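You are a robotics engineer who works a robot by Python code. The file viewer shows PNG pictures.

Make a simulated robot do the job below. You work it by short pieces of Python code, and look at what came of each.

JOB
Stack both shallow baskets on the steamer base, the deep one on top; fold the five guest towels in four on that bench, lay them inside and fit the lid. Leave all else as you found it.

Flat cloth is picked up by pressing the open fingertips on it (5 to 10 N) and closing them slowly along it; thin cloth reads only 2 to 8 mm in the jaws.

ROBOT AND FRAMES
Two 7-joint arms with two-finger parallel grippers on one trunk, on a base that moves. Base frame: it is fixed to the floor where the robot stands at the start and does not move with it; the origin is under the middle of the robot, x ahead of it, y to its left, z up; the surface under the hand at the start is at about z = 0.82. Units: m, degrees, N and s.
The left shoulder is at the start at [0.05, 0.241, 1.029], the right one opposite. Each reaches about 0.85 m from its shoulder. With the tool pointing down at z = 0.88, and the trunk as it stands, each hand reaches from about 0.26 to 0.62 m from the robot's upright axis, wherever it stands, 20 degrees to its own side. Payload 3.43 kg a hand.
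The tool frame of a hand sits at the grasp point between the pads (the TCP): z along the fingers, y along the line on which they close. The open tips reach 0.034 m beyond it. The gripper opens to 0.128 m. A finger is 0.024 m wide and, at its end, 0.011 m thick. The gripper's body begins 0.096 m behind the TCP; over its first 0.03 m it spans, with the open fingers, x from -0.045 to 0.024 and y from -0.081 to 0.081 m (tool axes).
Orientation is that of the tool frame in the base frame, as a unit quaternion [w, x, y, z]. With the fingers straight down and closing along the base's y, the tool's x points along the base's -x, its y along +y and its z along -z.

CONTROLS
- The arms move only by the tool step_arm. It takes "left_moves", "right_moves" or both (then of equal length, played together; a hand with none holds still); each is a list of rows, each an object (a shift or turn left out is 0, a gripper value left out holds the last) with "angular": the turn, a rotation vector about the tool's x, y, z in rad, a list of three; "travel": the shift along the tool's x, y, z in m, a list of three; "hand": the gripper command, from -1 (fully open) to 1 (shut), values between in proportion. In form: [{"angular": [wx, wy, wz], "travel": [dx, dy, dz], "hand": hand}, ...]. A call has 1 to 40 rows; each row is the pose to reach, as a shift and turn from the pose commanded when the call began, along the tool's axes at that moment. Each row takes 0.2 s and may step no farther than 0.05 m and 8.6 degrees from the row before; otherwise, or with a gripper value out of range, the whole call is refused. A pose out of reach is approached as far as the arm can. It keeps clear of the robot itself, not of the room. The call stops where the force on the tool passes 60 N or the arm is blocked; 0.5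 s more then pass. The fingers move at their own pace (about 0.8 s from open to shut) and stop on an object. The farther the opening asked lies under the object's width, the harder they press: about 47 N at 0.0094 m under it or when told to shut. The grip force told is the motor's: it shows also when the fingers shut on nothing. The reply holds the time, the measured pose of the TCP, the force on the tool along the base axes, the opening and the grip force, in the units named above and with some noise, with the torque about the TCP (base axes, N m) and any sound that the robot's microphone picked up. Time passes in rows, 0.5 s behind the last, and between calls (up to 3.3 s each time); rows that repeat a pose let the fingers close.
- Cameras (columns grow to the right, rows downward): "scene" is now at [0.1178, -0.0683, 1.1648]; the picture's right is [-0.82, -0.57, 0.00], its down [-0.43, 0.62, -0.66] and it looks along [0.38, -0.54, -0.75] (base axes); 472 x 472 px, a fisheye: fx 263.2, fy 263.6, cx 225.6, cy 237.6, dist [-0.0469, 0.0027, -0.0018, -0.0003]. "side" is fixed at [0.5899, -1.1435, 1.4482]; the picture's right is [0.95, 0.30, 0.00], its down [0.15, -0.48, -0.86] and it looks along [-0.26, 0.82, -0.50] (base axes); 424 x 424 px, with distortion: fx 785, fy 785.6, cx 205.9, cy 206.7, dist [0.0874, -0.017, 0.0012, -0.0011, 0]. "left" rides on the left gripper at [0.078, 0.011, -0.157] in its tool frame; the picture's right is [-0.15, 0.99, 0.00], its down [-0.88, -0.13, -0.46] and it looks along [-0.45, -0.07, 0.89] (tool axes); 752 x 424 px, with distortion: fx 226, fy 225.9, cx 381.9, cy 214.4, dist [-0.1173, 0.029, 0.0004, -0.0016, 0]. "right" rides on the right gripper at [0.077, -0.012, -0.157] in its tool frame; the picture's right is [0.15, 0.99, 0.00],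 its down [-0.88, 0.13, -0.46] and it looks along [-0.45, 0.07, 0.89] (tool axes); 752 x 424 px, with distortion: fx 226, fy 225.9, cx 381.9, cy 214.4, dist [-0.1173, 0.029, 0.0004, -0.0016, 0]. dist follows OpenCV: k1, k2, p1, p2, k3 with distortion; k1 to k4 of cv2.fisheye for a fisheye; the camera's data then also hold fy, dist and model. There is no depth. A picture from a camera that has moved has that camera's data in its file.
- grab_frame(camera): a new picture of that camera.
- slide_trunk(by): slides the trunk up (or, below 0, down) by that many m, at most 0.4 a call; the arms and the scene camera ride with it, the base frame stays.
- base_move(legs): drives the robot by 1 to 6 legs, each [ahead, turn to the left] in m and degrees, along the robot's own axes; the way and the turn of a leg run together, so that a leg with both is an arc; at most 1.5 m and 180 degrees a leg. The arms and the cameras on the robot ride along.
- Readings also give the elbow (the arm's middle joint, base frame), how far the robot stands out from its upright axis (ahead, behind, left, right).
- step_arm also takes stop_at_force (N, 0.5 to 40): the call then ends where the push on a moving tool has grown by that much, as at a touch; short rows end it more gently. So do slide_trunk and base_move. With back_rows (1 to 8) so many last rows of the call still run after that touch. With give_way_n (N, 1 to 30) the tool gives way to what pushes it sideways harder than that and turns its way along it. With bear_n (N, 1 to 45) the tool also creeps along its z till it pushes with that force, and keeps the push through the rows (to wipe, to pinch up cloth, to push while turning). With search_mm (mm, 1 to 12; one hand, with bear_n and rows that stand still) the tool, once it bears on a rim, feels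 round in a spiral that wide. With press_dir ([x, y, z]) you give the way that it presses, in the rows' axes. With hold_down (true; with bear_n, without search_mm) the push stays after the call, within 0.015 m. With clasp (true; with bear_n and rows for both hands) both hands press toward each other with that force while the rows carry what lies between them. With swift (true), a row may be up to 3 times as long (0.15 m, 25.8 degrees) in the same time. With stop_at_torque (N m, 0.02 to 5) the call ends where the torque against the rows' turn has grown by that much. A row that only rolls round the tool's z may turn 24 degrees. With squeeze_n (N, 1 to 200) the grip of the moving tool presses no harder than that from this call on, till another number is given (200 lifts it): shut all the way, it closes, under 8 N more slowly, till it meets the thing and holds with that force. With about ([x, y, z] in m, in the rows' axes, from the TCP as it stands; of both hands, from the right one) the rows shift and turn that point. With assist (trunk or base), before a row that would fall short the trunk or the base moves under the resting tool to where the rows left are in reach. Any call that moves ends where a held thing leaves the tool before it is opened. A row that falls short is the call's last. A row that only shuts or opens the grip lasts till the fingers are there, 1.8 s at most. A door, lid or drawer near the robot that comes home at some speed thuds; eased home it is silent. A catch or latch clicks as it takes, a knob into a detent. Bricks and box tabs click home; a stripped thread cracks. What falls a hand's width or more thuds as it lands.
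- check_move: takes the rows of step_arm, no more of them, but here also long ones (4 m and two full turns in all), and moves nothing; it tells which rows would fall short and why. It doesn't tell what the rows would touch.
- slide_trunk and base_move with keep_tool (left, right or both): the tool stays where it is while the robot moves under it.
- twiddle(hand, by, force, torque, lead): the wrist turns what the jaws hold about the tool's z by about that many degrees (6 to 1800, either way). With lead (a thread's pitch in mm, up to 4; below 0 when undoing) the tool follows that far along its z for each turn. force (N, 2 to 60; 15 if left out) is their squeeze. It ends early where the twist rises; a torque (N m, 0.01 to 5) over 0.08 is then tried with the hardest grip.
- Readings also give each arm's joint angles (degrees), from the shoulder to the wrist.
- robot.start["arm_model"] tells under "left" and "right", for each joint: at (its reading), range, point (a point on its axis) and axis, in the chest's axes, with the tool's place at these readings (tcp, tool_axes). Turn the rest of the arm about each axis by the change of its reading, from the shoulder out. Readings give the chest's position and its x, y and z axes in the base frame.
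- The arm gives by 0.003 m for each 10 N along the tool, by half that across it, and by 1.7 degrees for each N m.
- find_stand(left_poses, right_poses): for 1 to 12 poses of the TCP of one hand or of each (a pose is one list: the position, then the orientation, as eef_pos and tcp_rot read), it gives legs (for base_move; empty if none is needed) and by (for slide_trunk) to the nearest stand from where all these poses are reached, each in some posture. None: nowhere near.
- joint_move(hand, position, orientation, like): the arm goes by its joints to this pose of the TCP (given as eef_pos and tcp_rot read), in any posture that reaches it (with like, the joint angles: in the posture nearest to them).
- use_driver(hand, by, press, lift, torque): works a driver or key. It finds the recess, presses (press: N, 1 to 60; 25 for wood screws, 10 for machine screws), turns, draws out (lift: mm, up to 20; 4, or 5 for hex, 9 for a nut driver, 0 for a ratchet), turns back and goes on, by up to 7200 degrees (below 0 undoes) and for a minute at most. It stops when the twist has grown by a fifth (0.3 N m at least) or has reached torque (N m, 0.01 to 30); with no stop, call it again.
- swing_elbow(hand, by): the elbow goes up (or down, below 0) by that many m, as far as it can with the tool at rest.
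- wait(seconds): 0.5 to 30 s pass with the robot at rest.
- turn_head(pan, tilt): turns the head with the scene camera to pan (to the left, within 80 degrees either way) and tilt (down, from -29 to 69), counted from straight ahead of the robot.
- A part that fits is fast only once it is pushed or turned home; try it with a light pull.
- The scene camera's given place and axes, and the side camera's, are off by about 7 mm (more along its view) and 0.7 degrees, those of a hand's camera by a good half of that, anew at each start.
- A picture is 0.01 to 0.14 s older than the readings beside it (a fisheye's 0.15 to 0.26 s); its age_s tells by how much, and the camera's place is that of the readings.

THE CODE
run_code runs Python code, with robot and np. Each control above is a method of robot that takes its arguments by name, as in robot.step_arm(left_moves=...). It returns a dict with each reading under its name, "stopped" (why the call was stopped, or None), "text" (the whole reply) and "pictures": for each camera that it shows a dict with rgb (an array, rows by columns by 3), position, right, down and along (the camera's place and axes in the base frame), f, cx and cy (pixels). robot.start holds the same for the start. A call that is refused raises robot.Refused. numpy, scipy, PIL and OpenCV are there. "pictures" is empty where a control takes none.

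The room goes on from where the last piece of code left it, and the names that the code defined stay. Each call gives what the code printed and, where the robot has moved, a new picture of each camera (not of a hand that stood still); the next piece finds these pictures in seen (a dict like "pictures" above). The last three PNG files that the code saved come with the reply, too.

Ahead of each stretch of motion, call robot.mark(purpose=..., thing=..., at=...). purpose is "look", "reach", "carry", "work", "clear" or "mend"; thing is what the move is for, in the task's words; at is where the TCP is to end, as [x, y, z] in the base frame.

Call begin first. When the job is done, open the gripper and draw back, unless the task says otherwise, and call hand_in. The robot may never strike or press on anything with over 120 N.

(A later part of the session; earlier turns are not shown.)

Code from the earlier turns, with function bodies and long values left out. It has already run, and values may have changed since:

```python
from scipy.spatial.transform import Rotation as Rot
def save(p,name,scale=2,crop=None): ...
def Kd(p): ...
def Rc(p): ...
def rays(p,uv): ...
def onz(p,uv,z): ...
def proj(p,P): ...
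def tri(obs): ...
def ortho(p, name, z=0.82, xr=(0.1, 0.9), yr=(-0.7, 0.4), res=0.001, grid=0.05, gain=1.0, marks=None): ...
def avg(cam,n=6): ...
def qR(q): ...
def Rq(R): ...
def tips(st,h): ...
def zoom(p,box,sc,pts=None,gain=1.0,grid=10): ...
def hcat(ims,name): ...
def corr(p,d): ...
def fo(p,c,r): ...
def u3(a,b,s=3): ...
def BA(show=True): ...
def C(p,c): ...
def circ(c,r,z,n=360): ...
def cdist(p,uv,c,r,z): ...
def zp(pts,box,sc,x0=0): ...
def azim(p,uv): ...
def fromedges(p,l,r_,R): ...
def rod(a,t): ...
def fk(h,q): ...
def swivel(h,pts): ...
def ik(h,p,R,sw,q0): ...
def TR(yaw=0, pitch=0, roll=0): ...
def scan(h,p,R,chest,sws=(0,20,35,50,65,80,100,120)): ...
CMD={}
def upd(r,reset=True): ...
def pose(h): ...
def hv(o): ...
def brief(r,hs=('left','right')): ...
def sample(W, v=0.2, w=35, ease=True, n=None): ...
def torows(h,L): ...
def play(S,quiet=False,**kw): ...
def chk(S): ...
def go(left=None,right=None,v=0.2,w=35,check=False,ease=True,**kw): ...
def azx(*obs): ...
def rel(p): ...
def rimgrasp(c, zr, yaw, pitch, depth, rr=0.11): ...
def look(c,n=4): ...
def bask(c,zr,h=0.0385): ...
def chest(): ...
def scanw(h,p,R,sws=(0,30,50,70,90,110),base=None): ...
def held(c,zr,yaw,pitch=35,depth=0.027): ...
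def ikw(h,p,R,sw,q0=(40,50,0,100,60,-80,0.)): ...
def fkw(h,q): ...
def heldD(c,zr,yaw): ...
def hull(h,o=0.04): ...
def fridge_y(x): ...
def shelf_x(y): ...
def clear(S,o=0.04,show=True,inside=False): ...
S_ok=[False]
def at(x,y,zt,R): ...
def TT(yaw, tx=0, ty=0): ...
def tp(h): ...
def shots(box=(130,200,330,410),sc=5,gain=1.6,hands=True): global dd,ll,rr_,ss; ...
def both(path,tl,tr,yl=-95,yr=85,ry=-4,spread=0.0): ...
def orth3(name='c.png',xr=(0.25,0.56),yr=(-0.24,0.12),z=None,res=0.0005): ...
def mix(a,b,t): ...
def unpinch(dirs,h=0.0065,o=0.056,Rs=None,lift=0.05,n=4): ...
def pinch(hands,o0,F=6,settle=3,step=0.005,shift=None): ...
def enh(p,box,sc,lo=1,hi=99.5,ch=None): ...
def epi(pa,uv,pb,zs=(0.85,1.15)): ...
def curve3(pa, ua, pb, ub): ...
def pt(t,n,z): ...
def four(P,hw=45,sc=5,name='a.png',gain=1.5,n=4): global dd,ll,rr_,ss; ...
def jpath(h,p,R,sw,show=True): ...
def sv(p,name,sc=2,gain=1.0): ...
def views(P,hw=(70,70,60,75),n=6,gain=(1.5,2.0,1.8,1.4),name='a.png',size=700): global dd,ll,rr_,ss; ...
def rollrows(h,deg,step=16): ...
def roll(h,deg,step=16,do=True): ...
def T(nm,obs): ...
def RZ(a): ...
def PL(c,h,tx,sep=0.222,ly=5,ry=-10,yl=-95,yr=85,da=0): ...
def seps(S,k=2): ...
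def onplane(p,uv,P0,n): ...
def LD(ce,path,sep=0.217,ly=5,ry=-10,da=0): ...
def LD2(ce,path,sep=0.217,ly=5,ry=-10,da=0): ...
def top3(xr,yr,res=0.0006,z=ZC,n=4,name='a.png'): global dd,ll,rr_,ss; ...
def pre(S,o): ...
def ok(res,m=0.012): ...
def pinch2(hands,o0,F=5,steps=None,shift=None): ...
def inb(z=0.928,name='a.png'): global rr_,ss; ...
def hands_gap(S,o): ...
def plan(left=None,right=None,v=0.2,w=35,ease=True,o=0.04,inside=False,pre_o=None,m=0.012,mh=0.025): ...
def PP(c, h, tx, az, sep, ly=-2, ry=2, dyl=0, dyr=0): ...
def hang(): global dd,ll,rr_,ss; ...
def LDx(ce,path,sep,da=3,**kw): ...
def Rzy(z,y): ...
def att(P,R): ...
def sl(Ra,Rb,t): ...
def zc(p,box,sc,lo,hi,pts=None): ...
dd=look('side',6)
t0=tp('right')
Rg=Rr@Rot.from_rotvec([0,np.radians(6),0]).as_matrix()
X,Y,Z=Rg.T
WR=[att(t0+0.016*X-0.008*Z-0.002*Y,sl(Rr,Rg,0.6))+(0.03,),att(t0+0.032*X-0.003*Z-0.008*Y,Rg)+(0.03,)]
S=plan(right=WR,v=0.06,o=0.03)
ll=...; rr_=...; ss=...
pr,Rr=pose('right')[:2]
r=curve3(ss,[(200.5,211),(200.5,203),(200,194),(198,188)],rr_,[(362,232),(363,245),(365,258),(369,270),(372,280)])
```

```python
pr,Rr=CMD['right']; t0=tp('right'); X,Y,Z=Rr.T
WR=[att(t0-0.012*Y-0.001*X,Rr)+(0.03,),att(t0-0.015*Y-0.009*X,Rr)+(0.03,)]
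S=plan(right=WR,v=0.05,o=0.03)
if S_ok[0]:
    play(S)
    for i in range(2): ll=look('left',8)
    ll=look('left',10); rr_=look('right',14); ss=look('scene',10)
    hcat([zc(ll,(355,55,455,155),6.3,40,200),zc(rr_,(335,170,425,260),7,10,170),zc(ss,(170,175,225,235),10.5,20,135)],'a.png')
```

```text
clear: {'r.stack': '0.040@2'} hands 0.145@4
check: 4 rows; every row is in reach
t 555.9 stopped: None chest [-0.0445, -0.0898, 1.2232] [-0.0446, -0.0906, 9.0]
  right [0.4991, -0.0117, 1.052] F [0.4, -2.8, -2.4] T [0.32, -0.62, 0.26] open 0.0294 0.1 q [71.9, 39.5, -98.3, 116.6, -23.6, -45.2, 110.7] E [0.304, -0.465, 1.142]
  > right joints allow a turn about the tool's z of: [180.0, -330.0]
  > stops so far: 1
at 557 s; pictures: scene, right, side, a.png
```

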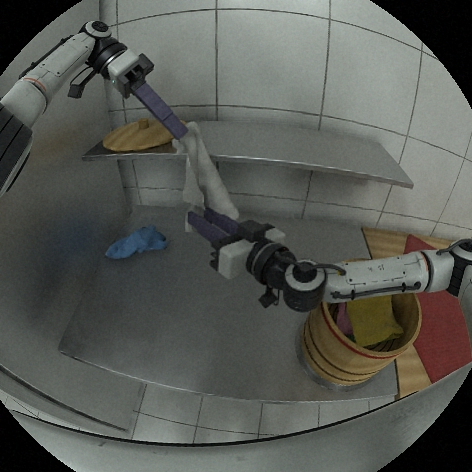

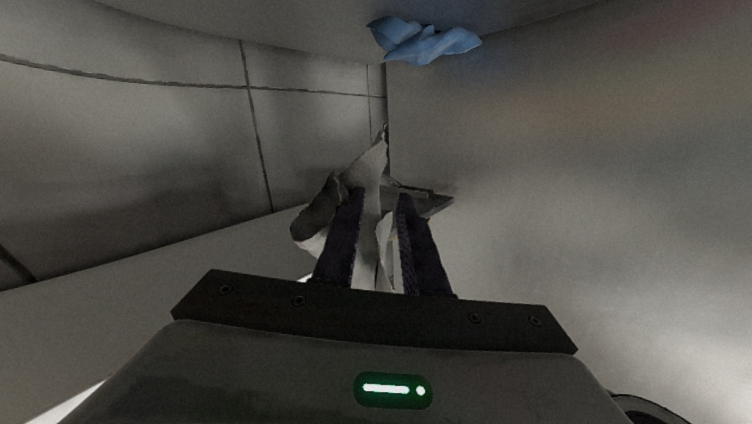

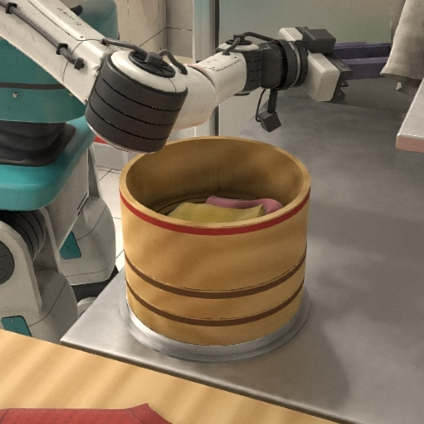

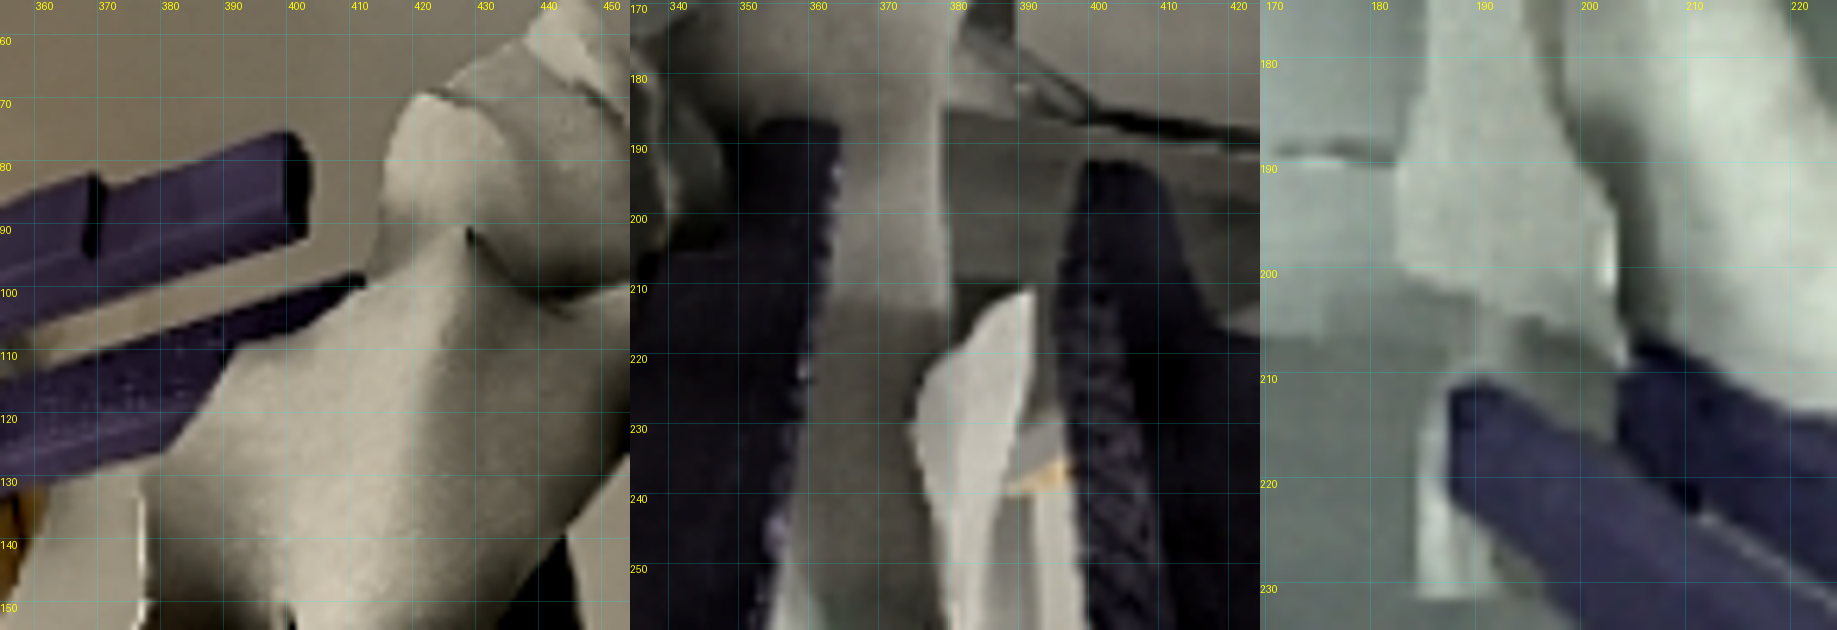

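```python
pr,Rr=pose('right')[:2]
cA=np.array(T('c',[(ll,(392,109)),(rr_,(374.5,231)),(ss,(204.7,210))]))
q=Rr.T@(cA-tp('right')); print(q.round(4))
pr,Rr=CMD['right']
Rg=Rr@Rot.from_rotvec([0,-np.radians(6),0]).as_matrix(); X,Y,Z=Rg.T
g=cA+0.0215*Z-0.0105*X+0.004*Y
WR=[att(g,Rg)+(0.03,)]
S=plan(right=WR,v=0.05,o=0.03)
if S_ok[0] and abs(q[1])<0.009:
    play(S)
    for i in range(2): ll=look('left',8)
    ll=look('left',10); rr_=look('right',14); ss=look('scene',10)
    hcat([zc(ll,(355,55,455,155),6.3,40,200),zc(rr_,(335,160,425,250),7,10,170),zc(ss,(170,175,225,235),10.5,20,135)],'a.png')
```

```text
c [ 0.5126 -0.0074  1.0666] [0.0003 0.0003 0.0002] | ll [391.8 109.1] rr [374.5 230.6] ss [204.7 209.9] dd [388.5  46.9]
[-0.0169 -0.0028 -0.0229]
clear: {'r.stack': '0.044@3'} hands 0.116@4
check: 4 rows; every row is in reach
t 557.8 stopped: None chest [-0.0446, -0.0899, 1.2237] [-0.0446, -0.0906, 9.0]
  right [0.5023, -0.0141, 1.0788] F [1.7, -4.7, -1.0] T [0.05, -0.57, 0.74] open 0.0294 0.1 q [70.6, 39.9, -96.4, 117.0, -30.4, -46.6, 113.9] E [0.301, -0.467, 1.138]
  > right joints allow a turn about the tool's z of: [180.0, -330.0]
  > stops so far: 1
at 558 s; pictures: scene, right, side, a.png
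```

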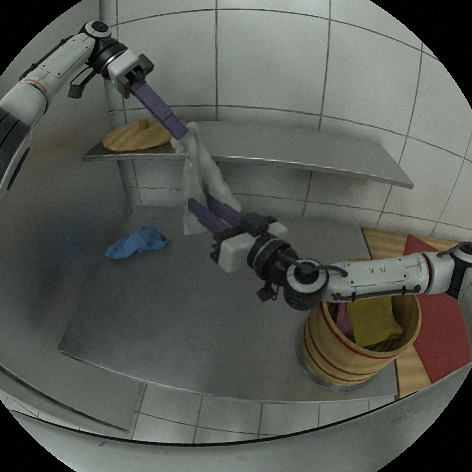

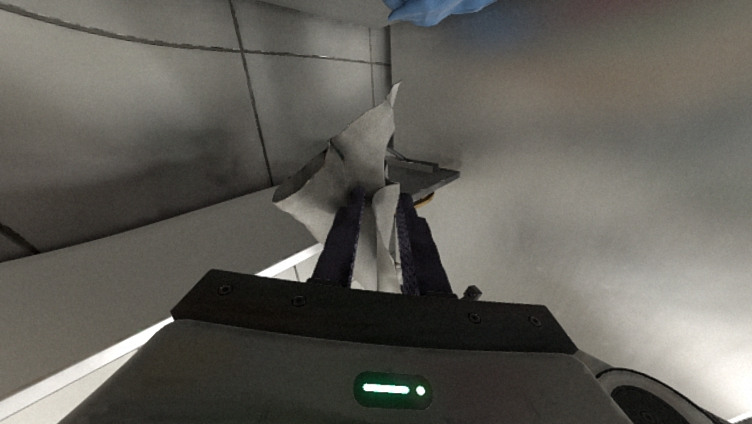

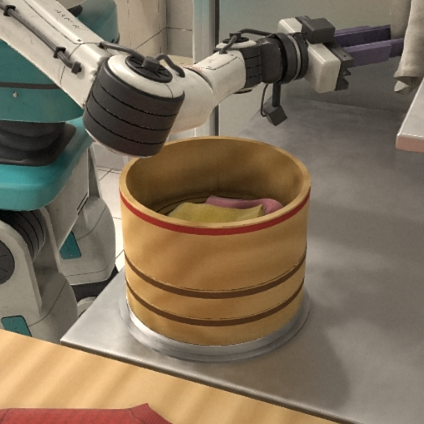

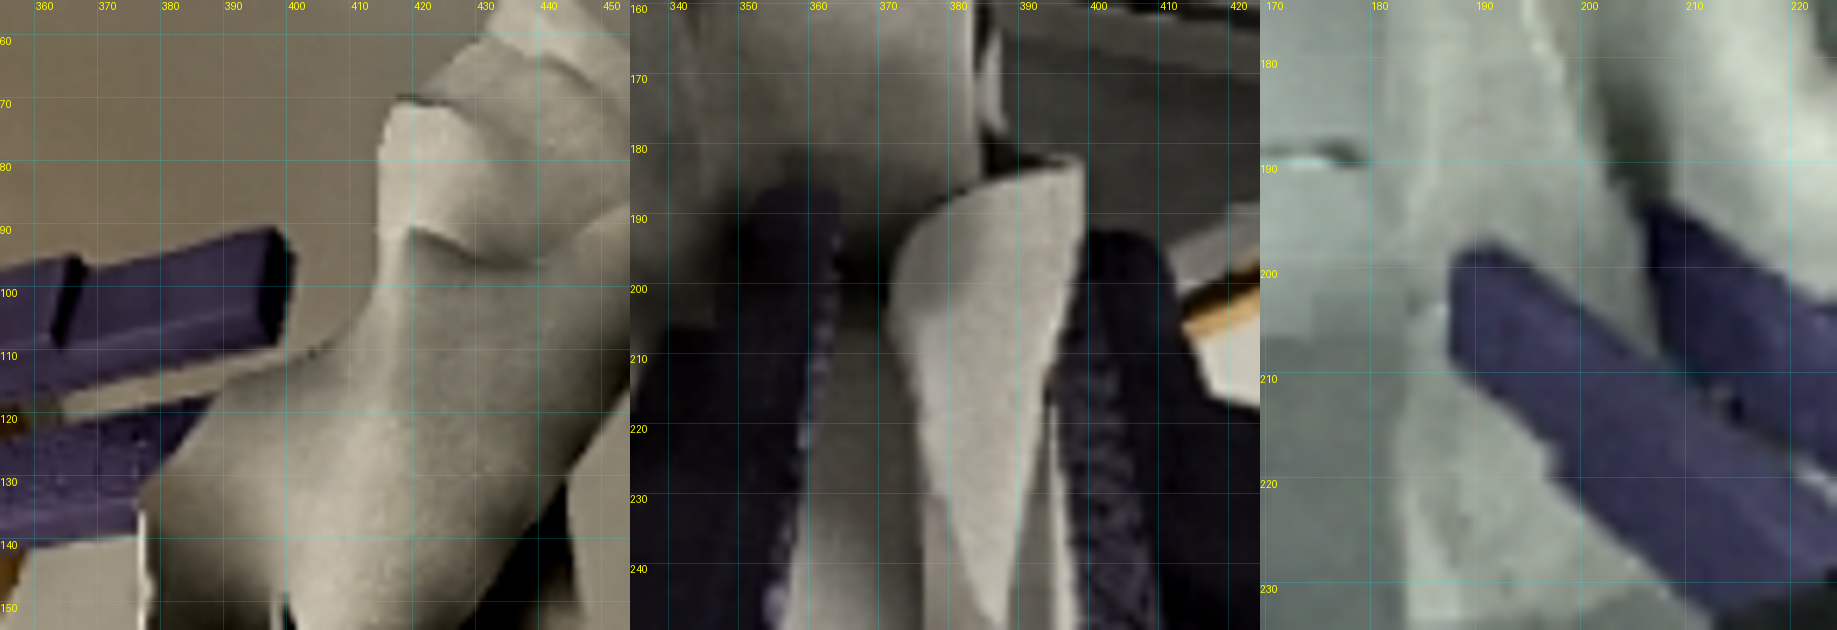

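```python
pr,Rr=pose('right')[:2]
cA=np.array(T('c',[(ll,(390,115)),(rr_,(371.3,202))]))
q=Rr.T@(cA-tp('right')); print(q.round(4))
pr,Rr=CMD['right']
if -0.03<q[2]<-0.014 and 0.002<q[0]<0.016:
    play({'right':[(pr,Rr,0.0)]*3})
    ll=look('left',8); rr_=look('right',10); ss=look('scene',10)
    hcat([zc(ll,(355,55,455,155),6.3,40,200),zc(rr_,(335,160,425,250),7,10,170),zc(ss,(170,175,225,235),10.5,20,135)],'a.png')
```

```text
c [ 0.5131 -0.015   1.0676] [0.0016 0.0016] | ll [390.2 113.8] rr [369.9 203.5] ss [208.6 209.7] dd [388.4  48. ]
[ 0.0093 -0.01   -0.0265]
t 559.4 stopped: None chest [-0.0445, -0.0898, 1.2237] [-0.0446, -0.0906, 9.0]
  right [0.5025, -0.0142, 1.0785] F [1.7, -4.7, -0.9] T [0.04, -0.55, 0.74] open 0.0018 46.9 q [70.6, 39.9, -96.4, 117.0, -30.4, -46.6, 114.0] E [0.301, -0.467, 1.138]
  > left_mean force: [0.08, -1.67, 1.56]
  > right_mean force: [1.74, -4.68, -0.94]
  > right joints allow a turn about the tool's z of: [180.0, -330.0]
  > stops so far: 1
at 561 s; pictures: scene, right, side, a.png
```

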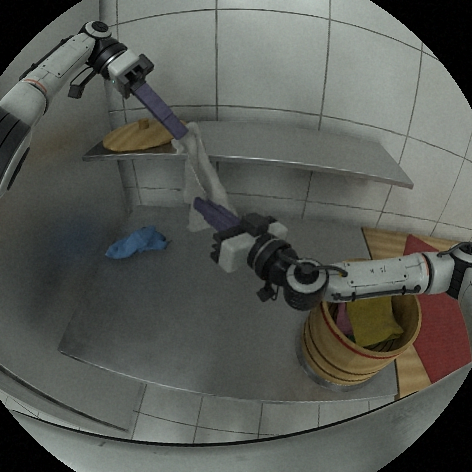

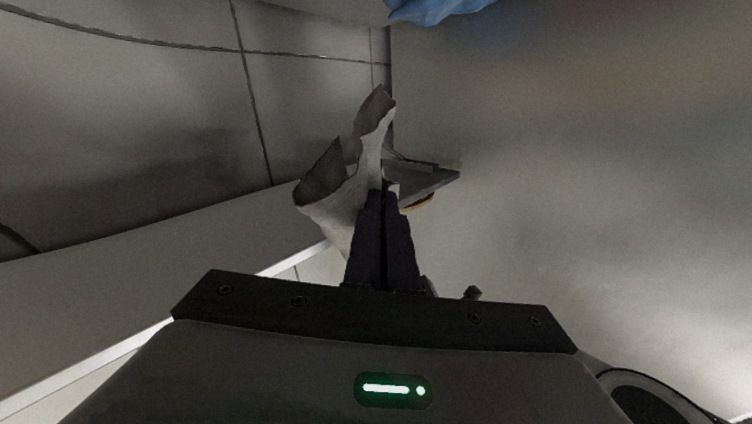

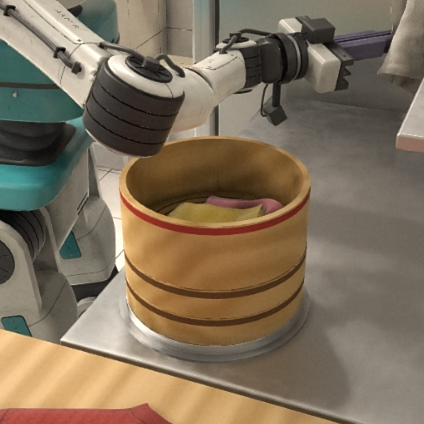

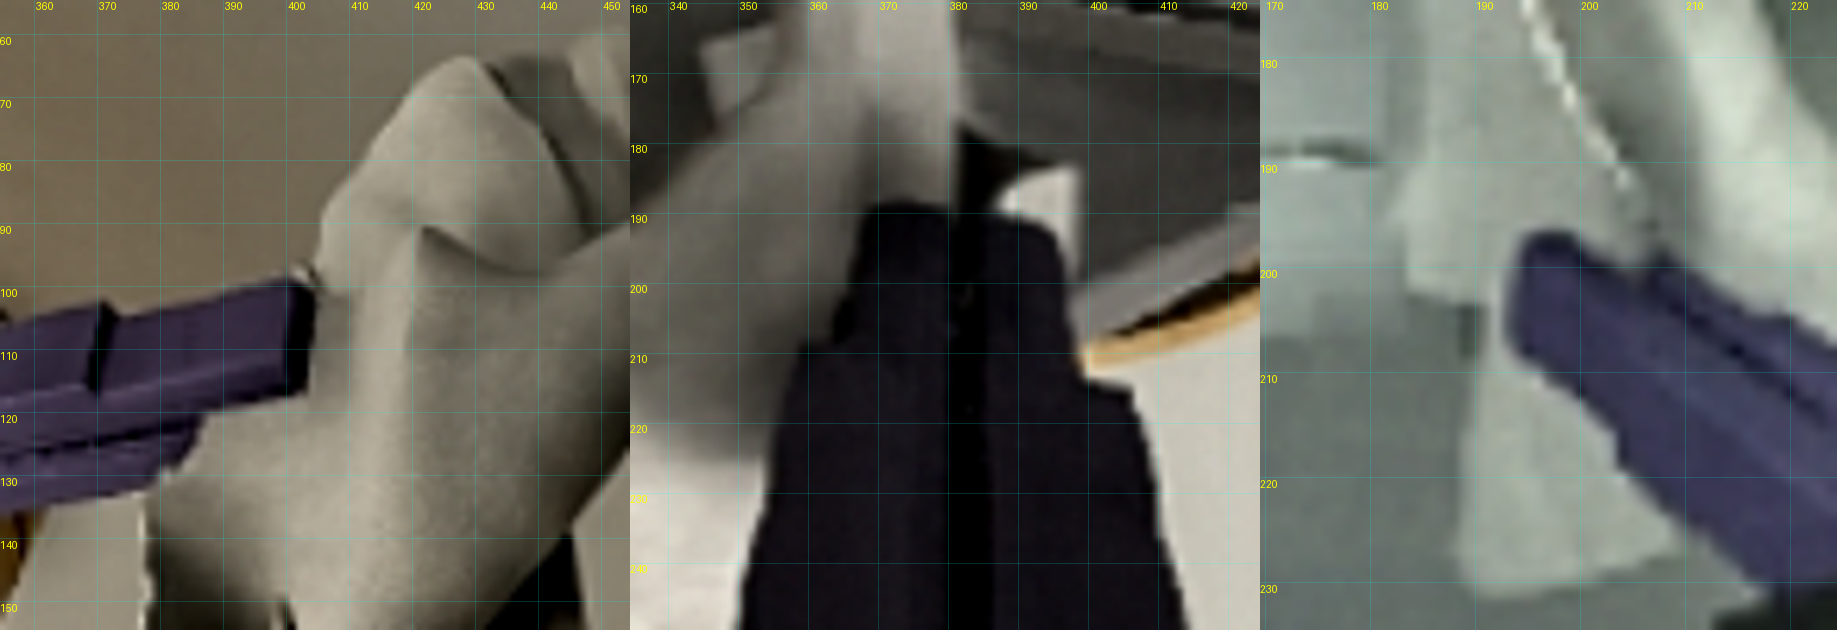

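```python
R0=CMD['right'][1]; R1=RZ(12)@TT(70,46)
pl,Rl=CMD['left']; Rl1=TT(-4,30,-25)
WR=[at(0.512,-0.032,1.105,sl(R0,R1,0.25))+(0.0,), at(0.503,-0.07,1.145,sl(R0,R1,0.62))+(0.0,), at(0.515,-0.092,1.187,R1)+(0.0,)]
WL=[at(0.53,0.026,1.205,sl(Rl,Rl1,0.33))+(0.0,),at(0.526,0.022,1.193,sl(Rl,Rl1,0.7))+(0.0,),at(0.524,0.02,1.188,Rl1)+(0.0,)]
S=plan(left=WL,right=WR,v=0.12,w=36,o=0.005)
for (a,Ra,_),(b_,Rb,_) in zip(S['left'],S['right']):
    e=b_+0.014*Rb[:,2]-0.012*Rb[:,0]
    print(np.round(np.linalg.norm(a+0.034*Ra[:,2]-e),3),end=' ')
a,Ra=CMD['left'];b_,Rb=CMD['right'];print('now',np.linalg.norm(a+0.034*Ra[:,2]-(b_+0.014*Rb[:,2]-0.012*Rb[:,0])))
if S_ok[0]:
    robot.mark(purpose='work',thing='white guest towel',at=[float(x) for x in WR[-1][0]])
    play(S)
    views(np.array([0.52,-0.04,1.12]),hw=(120,120,75,90),gain=(1.2,1.4,1.8,1.3))
```

```text
clear: {'l.elbowworst': '0.019@12', 'r.stack': '0.039@2'} hands 0.064@13
check: 13 rows; every row is in reach
0.128 0.12 0.114 0.11 0.106 0.105 0.104 0.104 0.104 0.104 0.105 0.107 0.107 now 0.134398282992059
t 564.0 stopped: None chest [-0.0445, -0.0899, 1.2234] [-0.0446, -0.0906, 9.0]
  left [0.5071, 0.0337, 1.2145] F [0.8, 0.3, 0.5] T [0.15, 0.11, -0.18] open 0.0023 46.5 q [87.1, 25.2, -52.5, 90.1, 77.8, -88.1, 47.4] E [0.236, 0.315, 1.221]
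  right [0.4899, -0.0971, 1.2107] F [-1.2, -0.9, -2.2] T [0.28, -0.68, 0.12] open 0.0018 47.2 q [142.4, 25.9, -119.9, 112.8, 84.4, -60.4, 14.4] E [0.239, -0.412, 1.444]
  > left joints allow a turn about the tool's z of: [220.0, -140.0]
  > right joints allow a turn about the tool's z of: [160.0, -180.0]
  > stops so far: 1
at 565 s; pictures: scene, right, left, side, a.png
```

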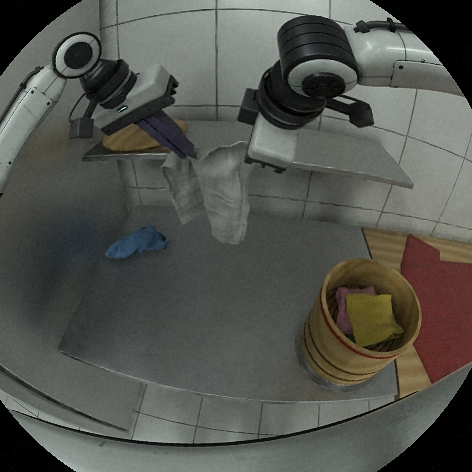

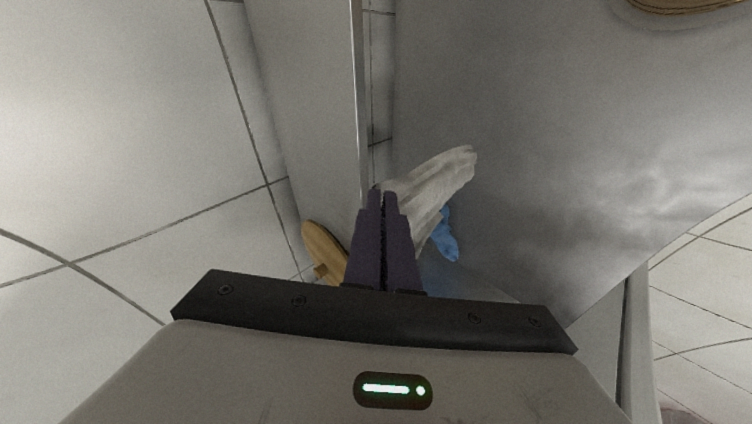

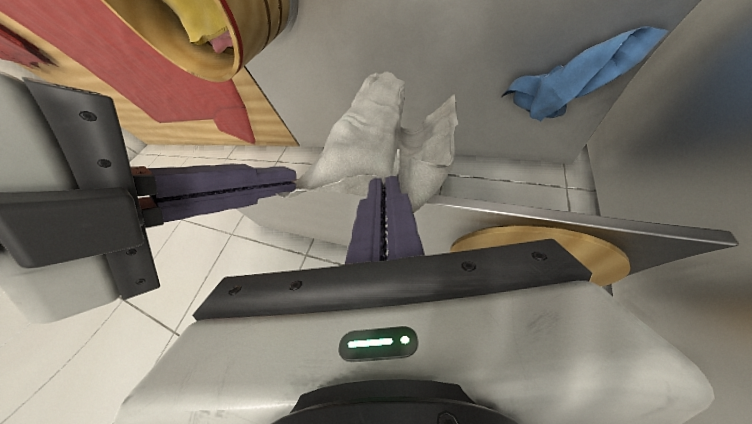

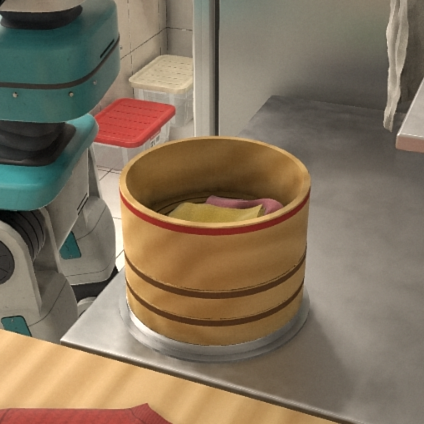

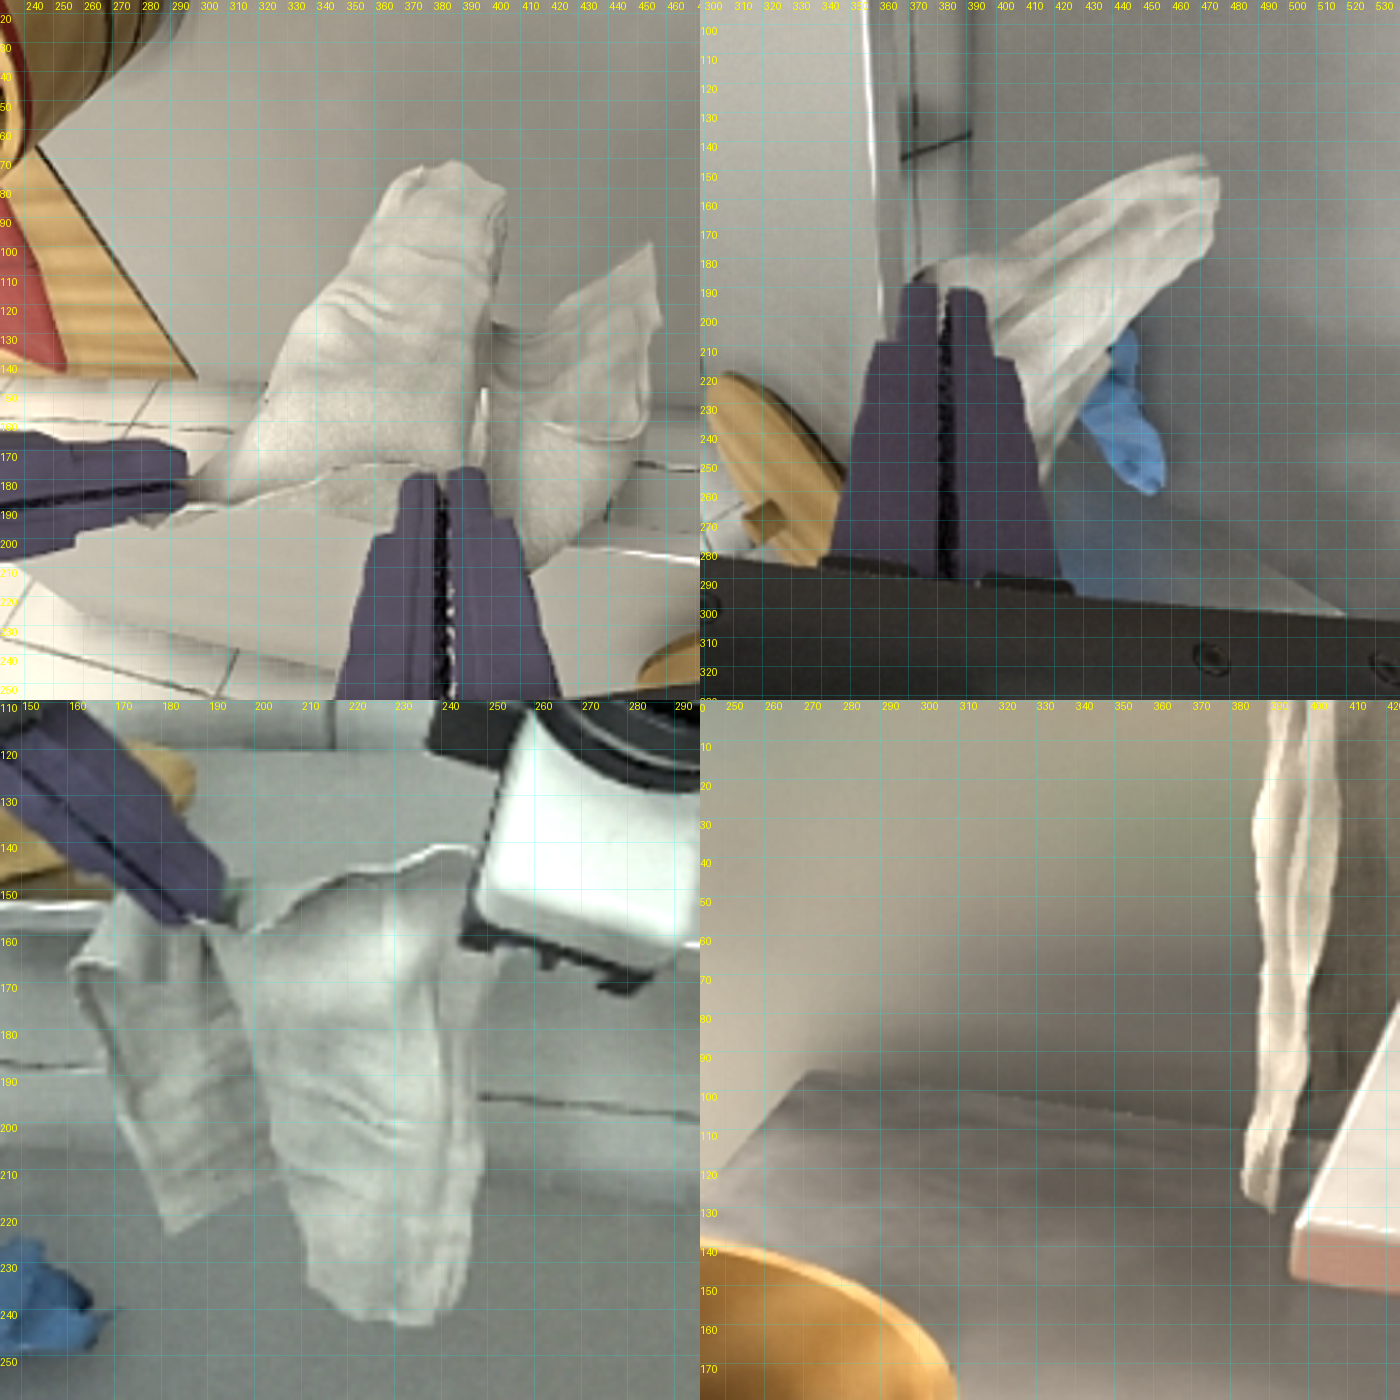

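```python
pl,Rl=CMD['left']
WL=[at(0.505,0.04,1.18,TT(-4,34,-16))+(0.04,), at(0.485,0.042,1.115,TT(-5,43,-6))+(0.035,), at(0.465,0.035,1.05,TT(-5,52))+(0.03,)]
WR=[at(0.52,-0.097,1.19,sl(R1,TT(85,45),0.3))+(0.0,), at(0.53,-0.102,1.19,sl(R1,TT(85,45),0.7))+(0.0,), at(0.535,-0.105,1.19,TT(85,45))+(0.0,)]
S=plan(left=WL,right=WR,v=0.15,o=0.04)
if S_ok[0]:
    pr,Rr=CMD['right']
    S['left']=[(pl,Rl,0.04)]*2+S['left']; S['right']=[(pr,Rr,0.0)]*2+S['right']
    robot.mark(purpose='reach',thing='second corner of the white guest towel',at=[float(x) for x in WL[-1][0]])
    play(S)
    for i in range(4): ll=look('left',8)
    views(np.array([0.535,-0.09,1.02]),hw=(120,100,75,110),gain=(1.8,1.4,1.8,1.3))
```

```text
clear: {'l.elbowworst': '0.007@4'} hands 0.035@4
check: 8 rows; every row is in reach
t 567.8 stopped: None chest [-0.0445, -0.0899, 1.2229] [-0.0446, -0.0906, 9.0]
  left [0.4376, 0.0339, 1.0707] F [-0.1, -0.2, 1.5] T [0.08, 0.34, -0.07] open 0.0304 0.1 q [76.4, 29.0, -78.5, 127.1, 31.0, -94.8, 75.0] E [0.22, 0.329, 1.161]
  right [0.5098, -0.105, 1.2142] F [0.3, -1.5, -1.7] T [0.25, -0.52, 0.22] open 0.0018 47.2 q [141.7, 19.7, -120.9, 105.2, 87.9, -67.1, 5.7] E [0.244, -0.379, 1.4499]
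  > left joints allow a turn about the tool's z of: [310.0, -160.0]
  > right joints allow a turn about the tool's z of: [160.0, -170.0]
  > stops so far: 1
at 571 s; pictures: scene, right, left, side, a.png
```

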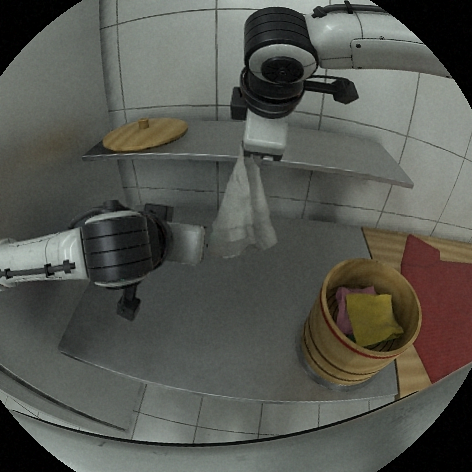

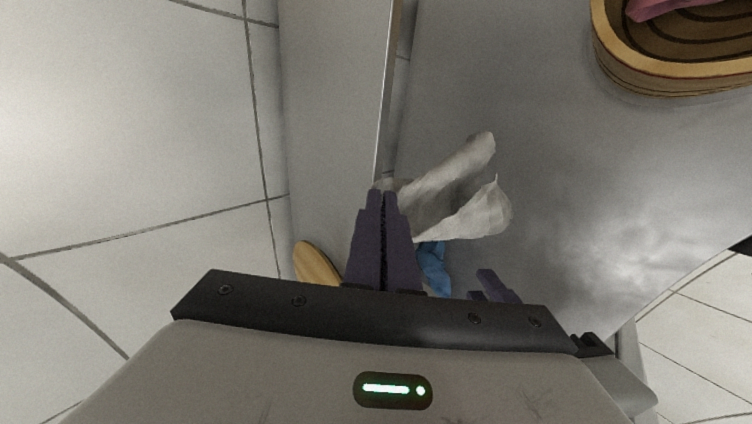

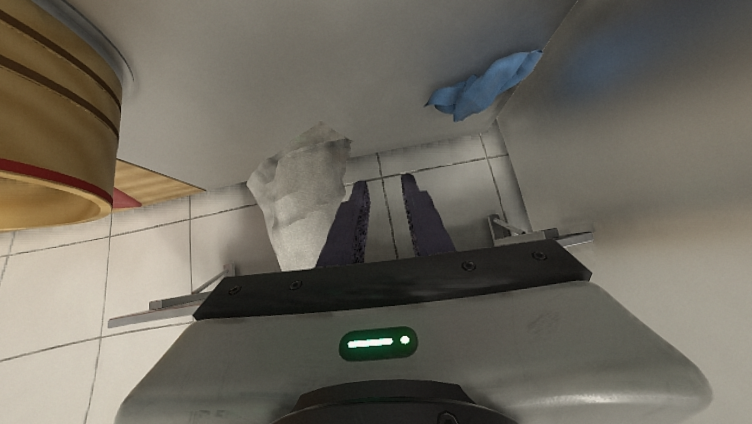

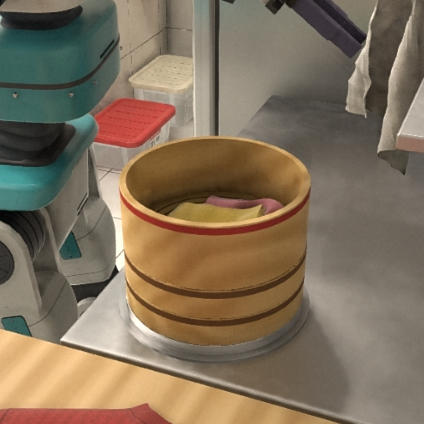

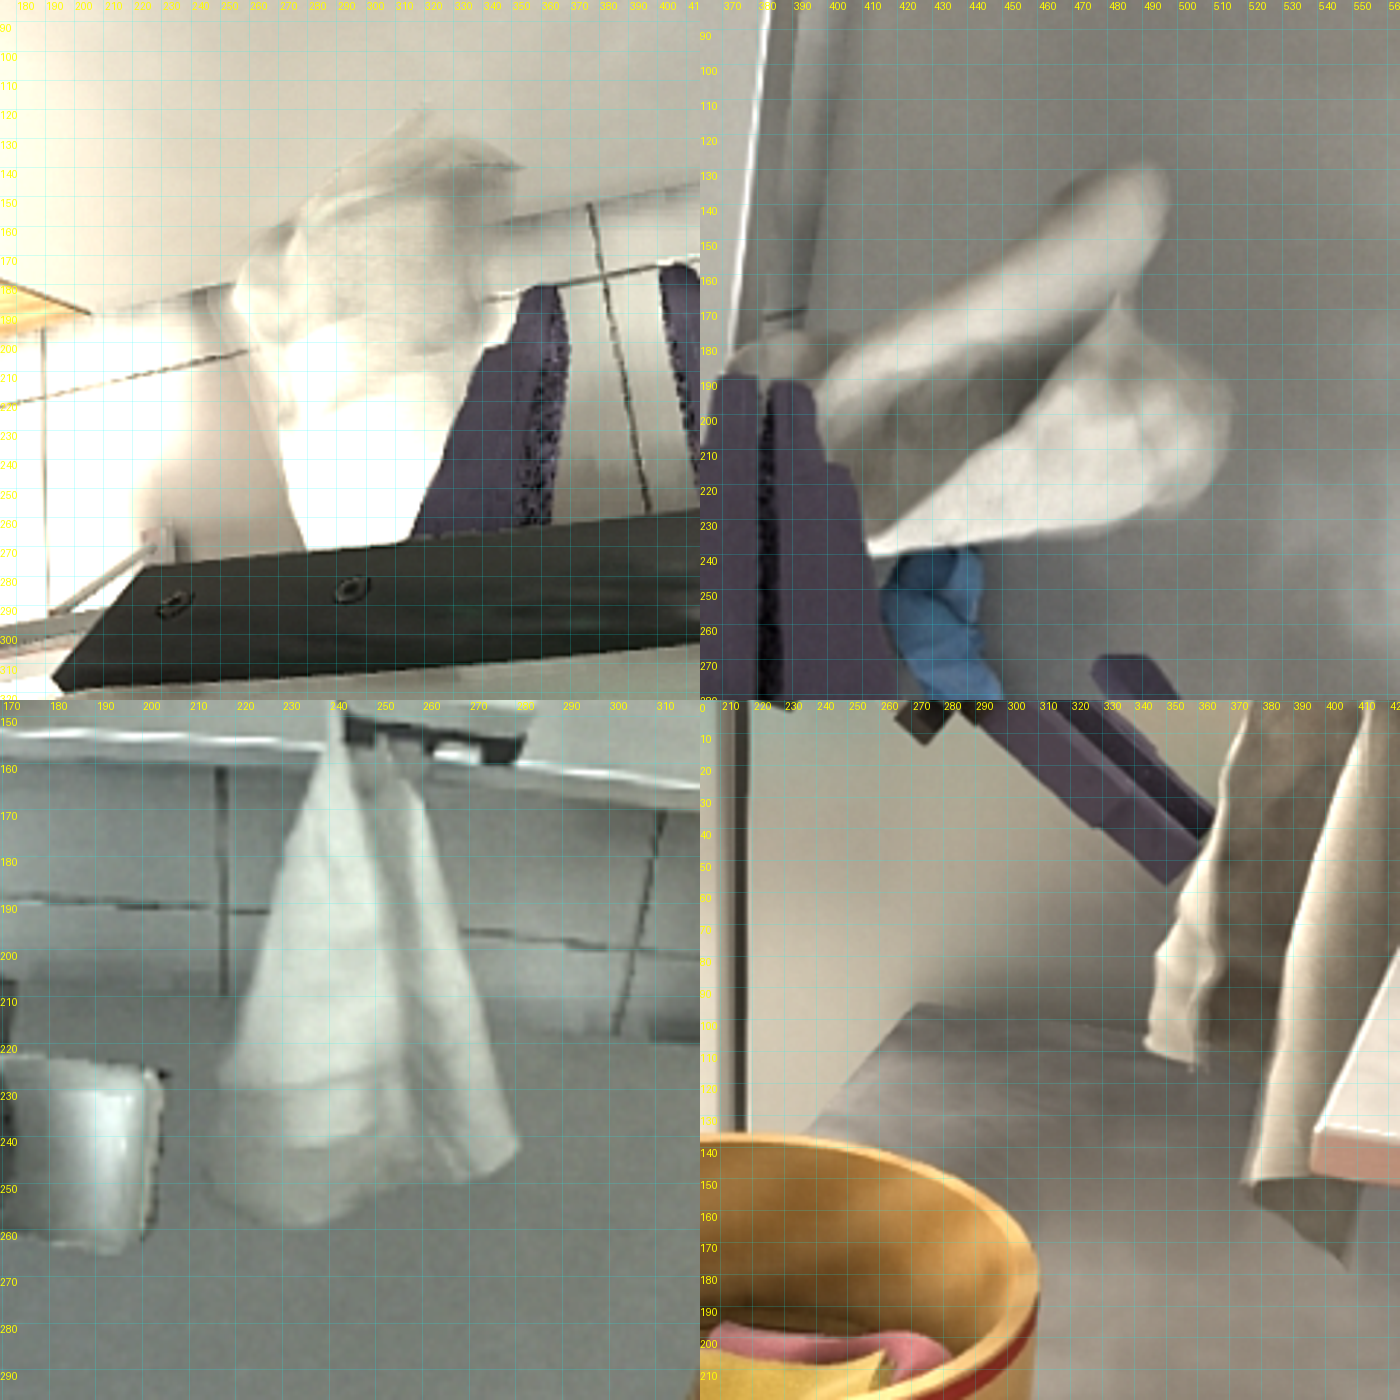

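```python
ll=look('left',14); rr_=look('right',12); ss=look('scene',16); dd=look('side',8)
hcat([zc(ll,(235,105,365,280),5,45,160),zc(rr_,(370,115,530,255),6.2,50,190)],'a.png')
hcat([zc(ss,(200,145,295,270),7,55,135),zc(dd,(335,0,424,190),4.6,50,230)],'b.png')
```

```text
at 575 s; pictures: a.png, b.png
```

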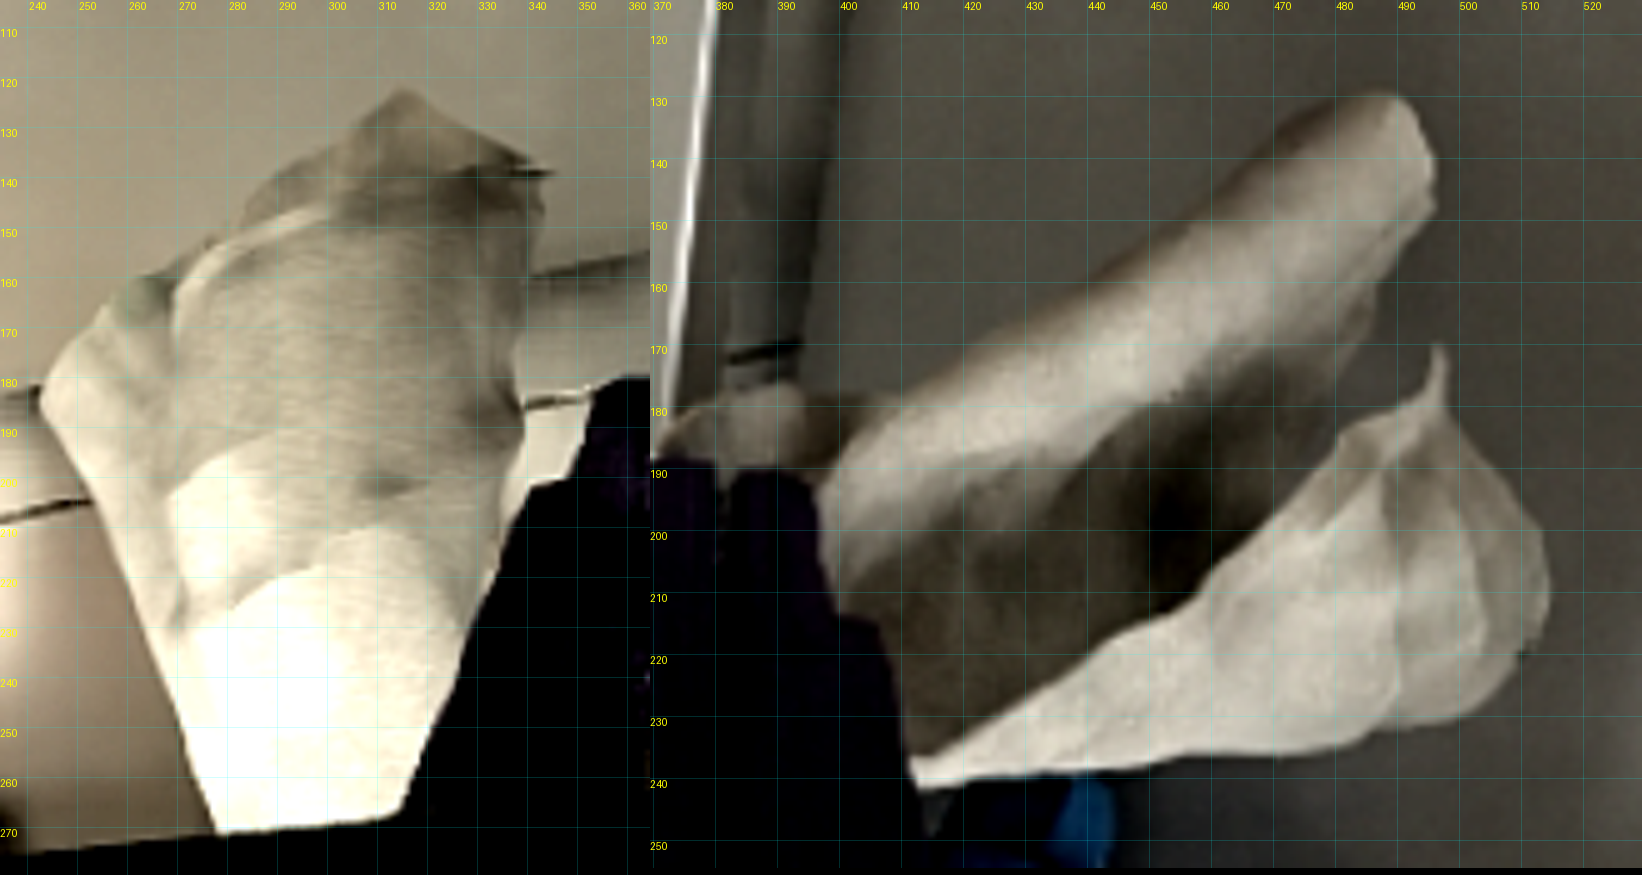

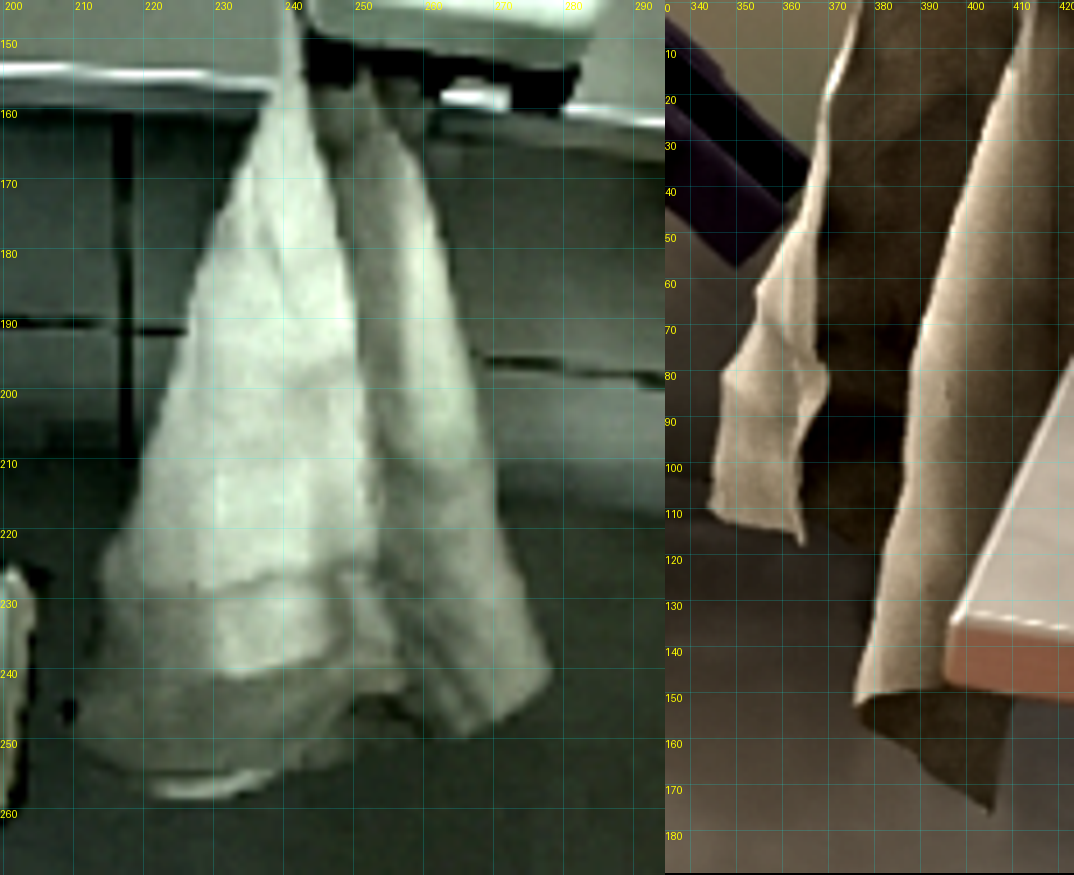

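```python
L=np.array(T('L',[(rr_,(497,170)),(ss,(257.5,242)),(dd,(364.7,118))]))
print('bottom'); print(curve3(rr_,[(497,170),(497.5,176),(498,181),(504,189),(512,199),(514,210),(510,221),(501,229)],ss,[(257.5,242),(253,243),(248,244.5),(245,249),(238,253),(225,255),(214,252),(209,247)]))
print('up'); print(curve3(rr_,[(497,170),(494,178),(487,181),(481,185),(474,194),(460,206),(448,215),(430,227),(413,237)],dd,[(364.7,118),(363,108),(364,95),(370,84),(367,74),(367,55),(369,35),(371,18),(377,0)]))
print('up2'); print(curve3(rr_,[(497,170),(494,178),(487,181),(481,185),(474,194),(460,206),(448,215),(430,227),(413,237)],ss,[(257.5,242),(256,235),(253,228),(253,220),(253,210),(251,195),(249,180),(246,168),(243,156),(241,145)]))
```

```text
L [ 0.4999 -0.1156  0.9994] [0.0013 0.0009 0.0005] | ll [261.  185.6] rr [497.9 169.6] ss [257.2 241.7] dd [365.1 117.9]
bottom
[[ 5.022e-01 -1.139e-01  9.954e-01  0.000e+00]
 [ 4.994e-01 -1.058e-01  9.950e-01  0.000e+00]
 [ 4.972e-01 -9.880e-02  9.937e-01  0.000e+00]
 [ 4.882e-01 -8.770e-02  9.852e-01  0.000e+00]
 [ 4.711e-01 -8.070e-02  9.965e-01  0.000e+00]
 [ 4.638e-01 -6.690e-02  9.975e-01  1.000e-04]
 [ 4.650e-01 -4.730e-02  9.925e-01  0.000e+00]
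 [ 4.742e-01 -2.830e-02  9.889e-01  0.000e+00]]
up
[[ 4.9580e-01 -1.1850e-01  1.0164e+00  0.0000e+00]
 [ 4.9470e-01 -1.0900e-01  1.0239e+00  0.0000e+00]
 [ 4.9780e-01 -1.0660e-01  1.0386e+00  0.0000e+00]
 [ 4.9490e-01 -1.0710e-01  1.0644e+00  0.0000e+00]
 [ 4.9220e-01 -1.0170e-01  1.0870e+00  0.0000e+00]
 [ 4.9150e-01 -9.6100e-02  1.1191e+00  0.0000e+00]
 [ 4.9270e-01 -9.1500e-02  1.1392e+00  1.0000e-04]
 [ 4.9770e-01 -8.2100e-02  1.1558e+00  2.6000e-03]
 [ 5.0290e-01 -7.1400e-02  1.1594e+00  1.1400e-02]]
up2
[[ 5.0020e-01 -1.1540e-01  1.0020e+00  0.0000e+00]
 [ 4.9390e-01 -1.0970e-01  1.0265e+00  0.0000e+00]
 [ 4.9940e-01 -1.0520e-01  1.0336e+00  0.0000e+00]
 [ 4.9970e-01 -1.0310e-01  1.0510e+00  0.0000e+00]
 [ 4.9330e-01 -1.0070e-01  1.0842e+00  0.0000e+00]
 [ 4.9240e-01 -9.5200e-02  1.1169e+00  0.0000e+00]
 [ 4.9280e-01 -9.1400e-02  1.1391e+00  1.0000e-04]
 [ 4.9600e-01 -8.5400e-02  1.1636e+00  0.0000e+00]
 [ 5.0030e-01 -8.0000e-02  1.1825e+00  1.0000e-04]]
at 575 s; pictures: none, as the robot has not moved
```

```python
t0=tp('right'); Rr0=CMD['right'][1]; pl,Rl=CMD['left']
def mk(th,tx,t1,yl,pit):
    t1=np.array(t1)
    Rr1=RZ(th)@TT(85,tx)
    L1=t1+RZ(th)@(L-t0)
    Rg=TR(yl,pit)
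    pre_=L1-0.045*Rg[:,2]+np.array([0,-0.008,0.005])
    WR=[att(t0+(t1-t0)*0.5,sl(Rr0,Rr1,0.55))+(0.0,),att(t1,Rr1)+(0.0,)]
    WL=[at(0.455,-0.015,1.03,sl(Rl,Rg,0.5))+(0.035,),att(pre_,Rg)+(0.04,)]
    return WL,WR,L1,Rg
for a in [(-55,38,(0.525,-0.075,1.18),18,72),(-60,32,(0.525,-0.085,1.18),16,72),(-48,42,(0.53,-0.07,1.18),22,72)]:
    WL,WR,L1,Rg=mk(*a); print(a,L1.round(3))
    S=plan(left=WL,right=WR,v=0.1,w=28,o=0.04)
```

```text
(-55, 38, (0.525, -0.075, 1.18), 18, 72) [ 0.497 -0.053  0.989]
clear: {'l.stack': '0.042@11', 'l.elbowworst': '0.027@1'} hands 0.069@2
check: 11 rows; every row is in reach
(-60, 32, (0.525, -0.085, 1.18), 16, 72) [ 0.499 -0.061  0.989]
clear: {'l.stack': '0.040@12', 'l.elbowworst': '0.026@1'} hands 0.072@2
check: 12 rows; every row is in reach
(-48, 42, (0.53, -0.07, 1.18), 22, 72) [ 0.499 -0.052  0.989]
clear: {'l.stack': '0.036@10', 'l.elbowworst': '0.029@1'} hands 0.068@2
check: 10 rows; every row is in reach
at 575 s; pictures: scene, side
```

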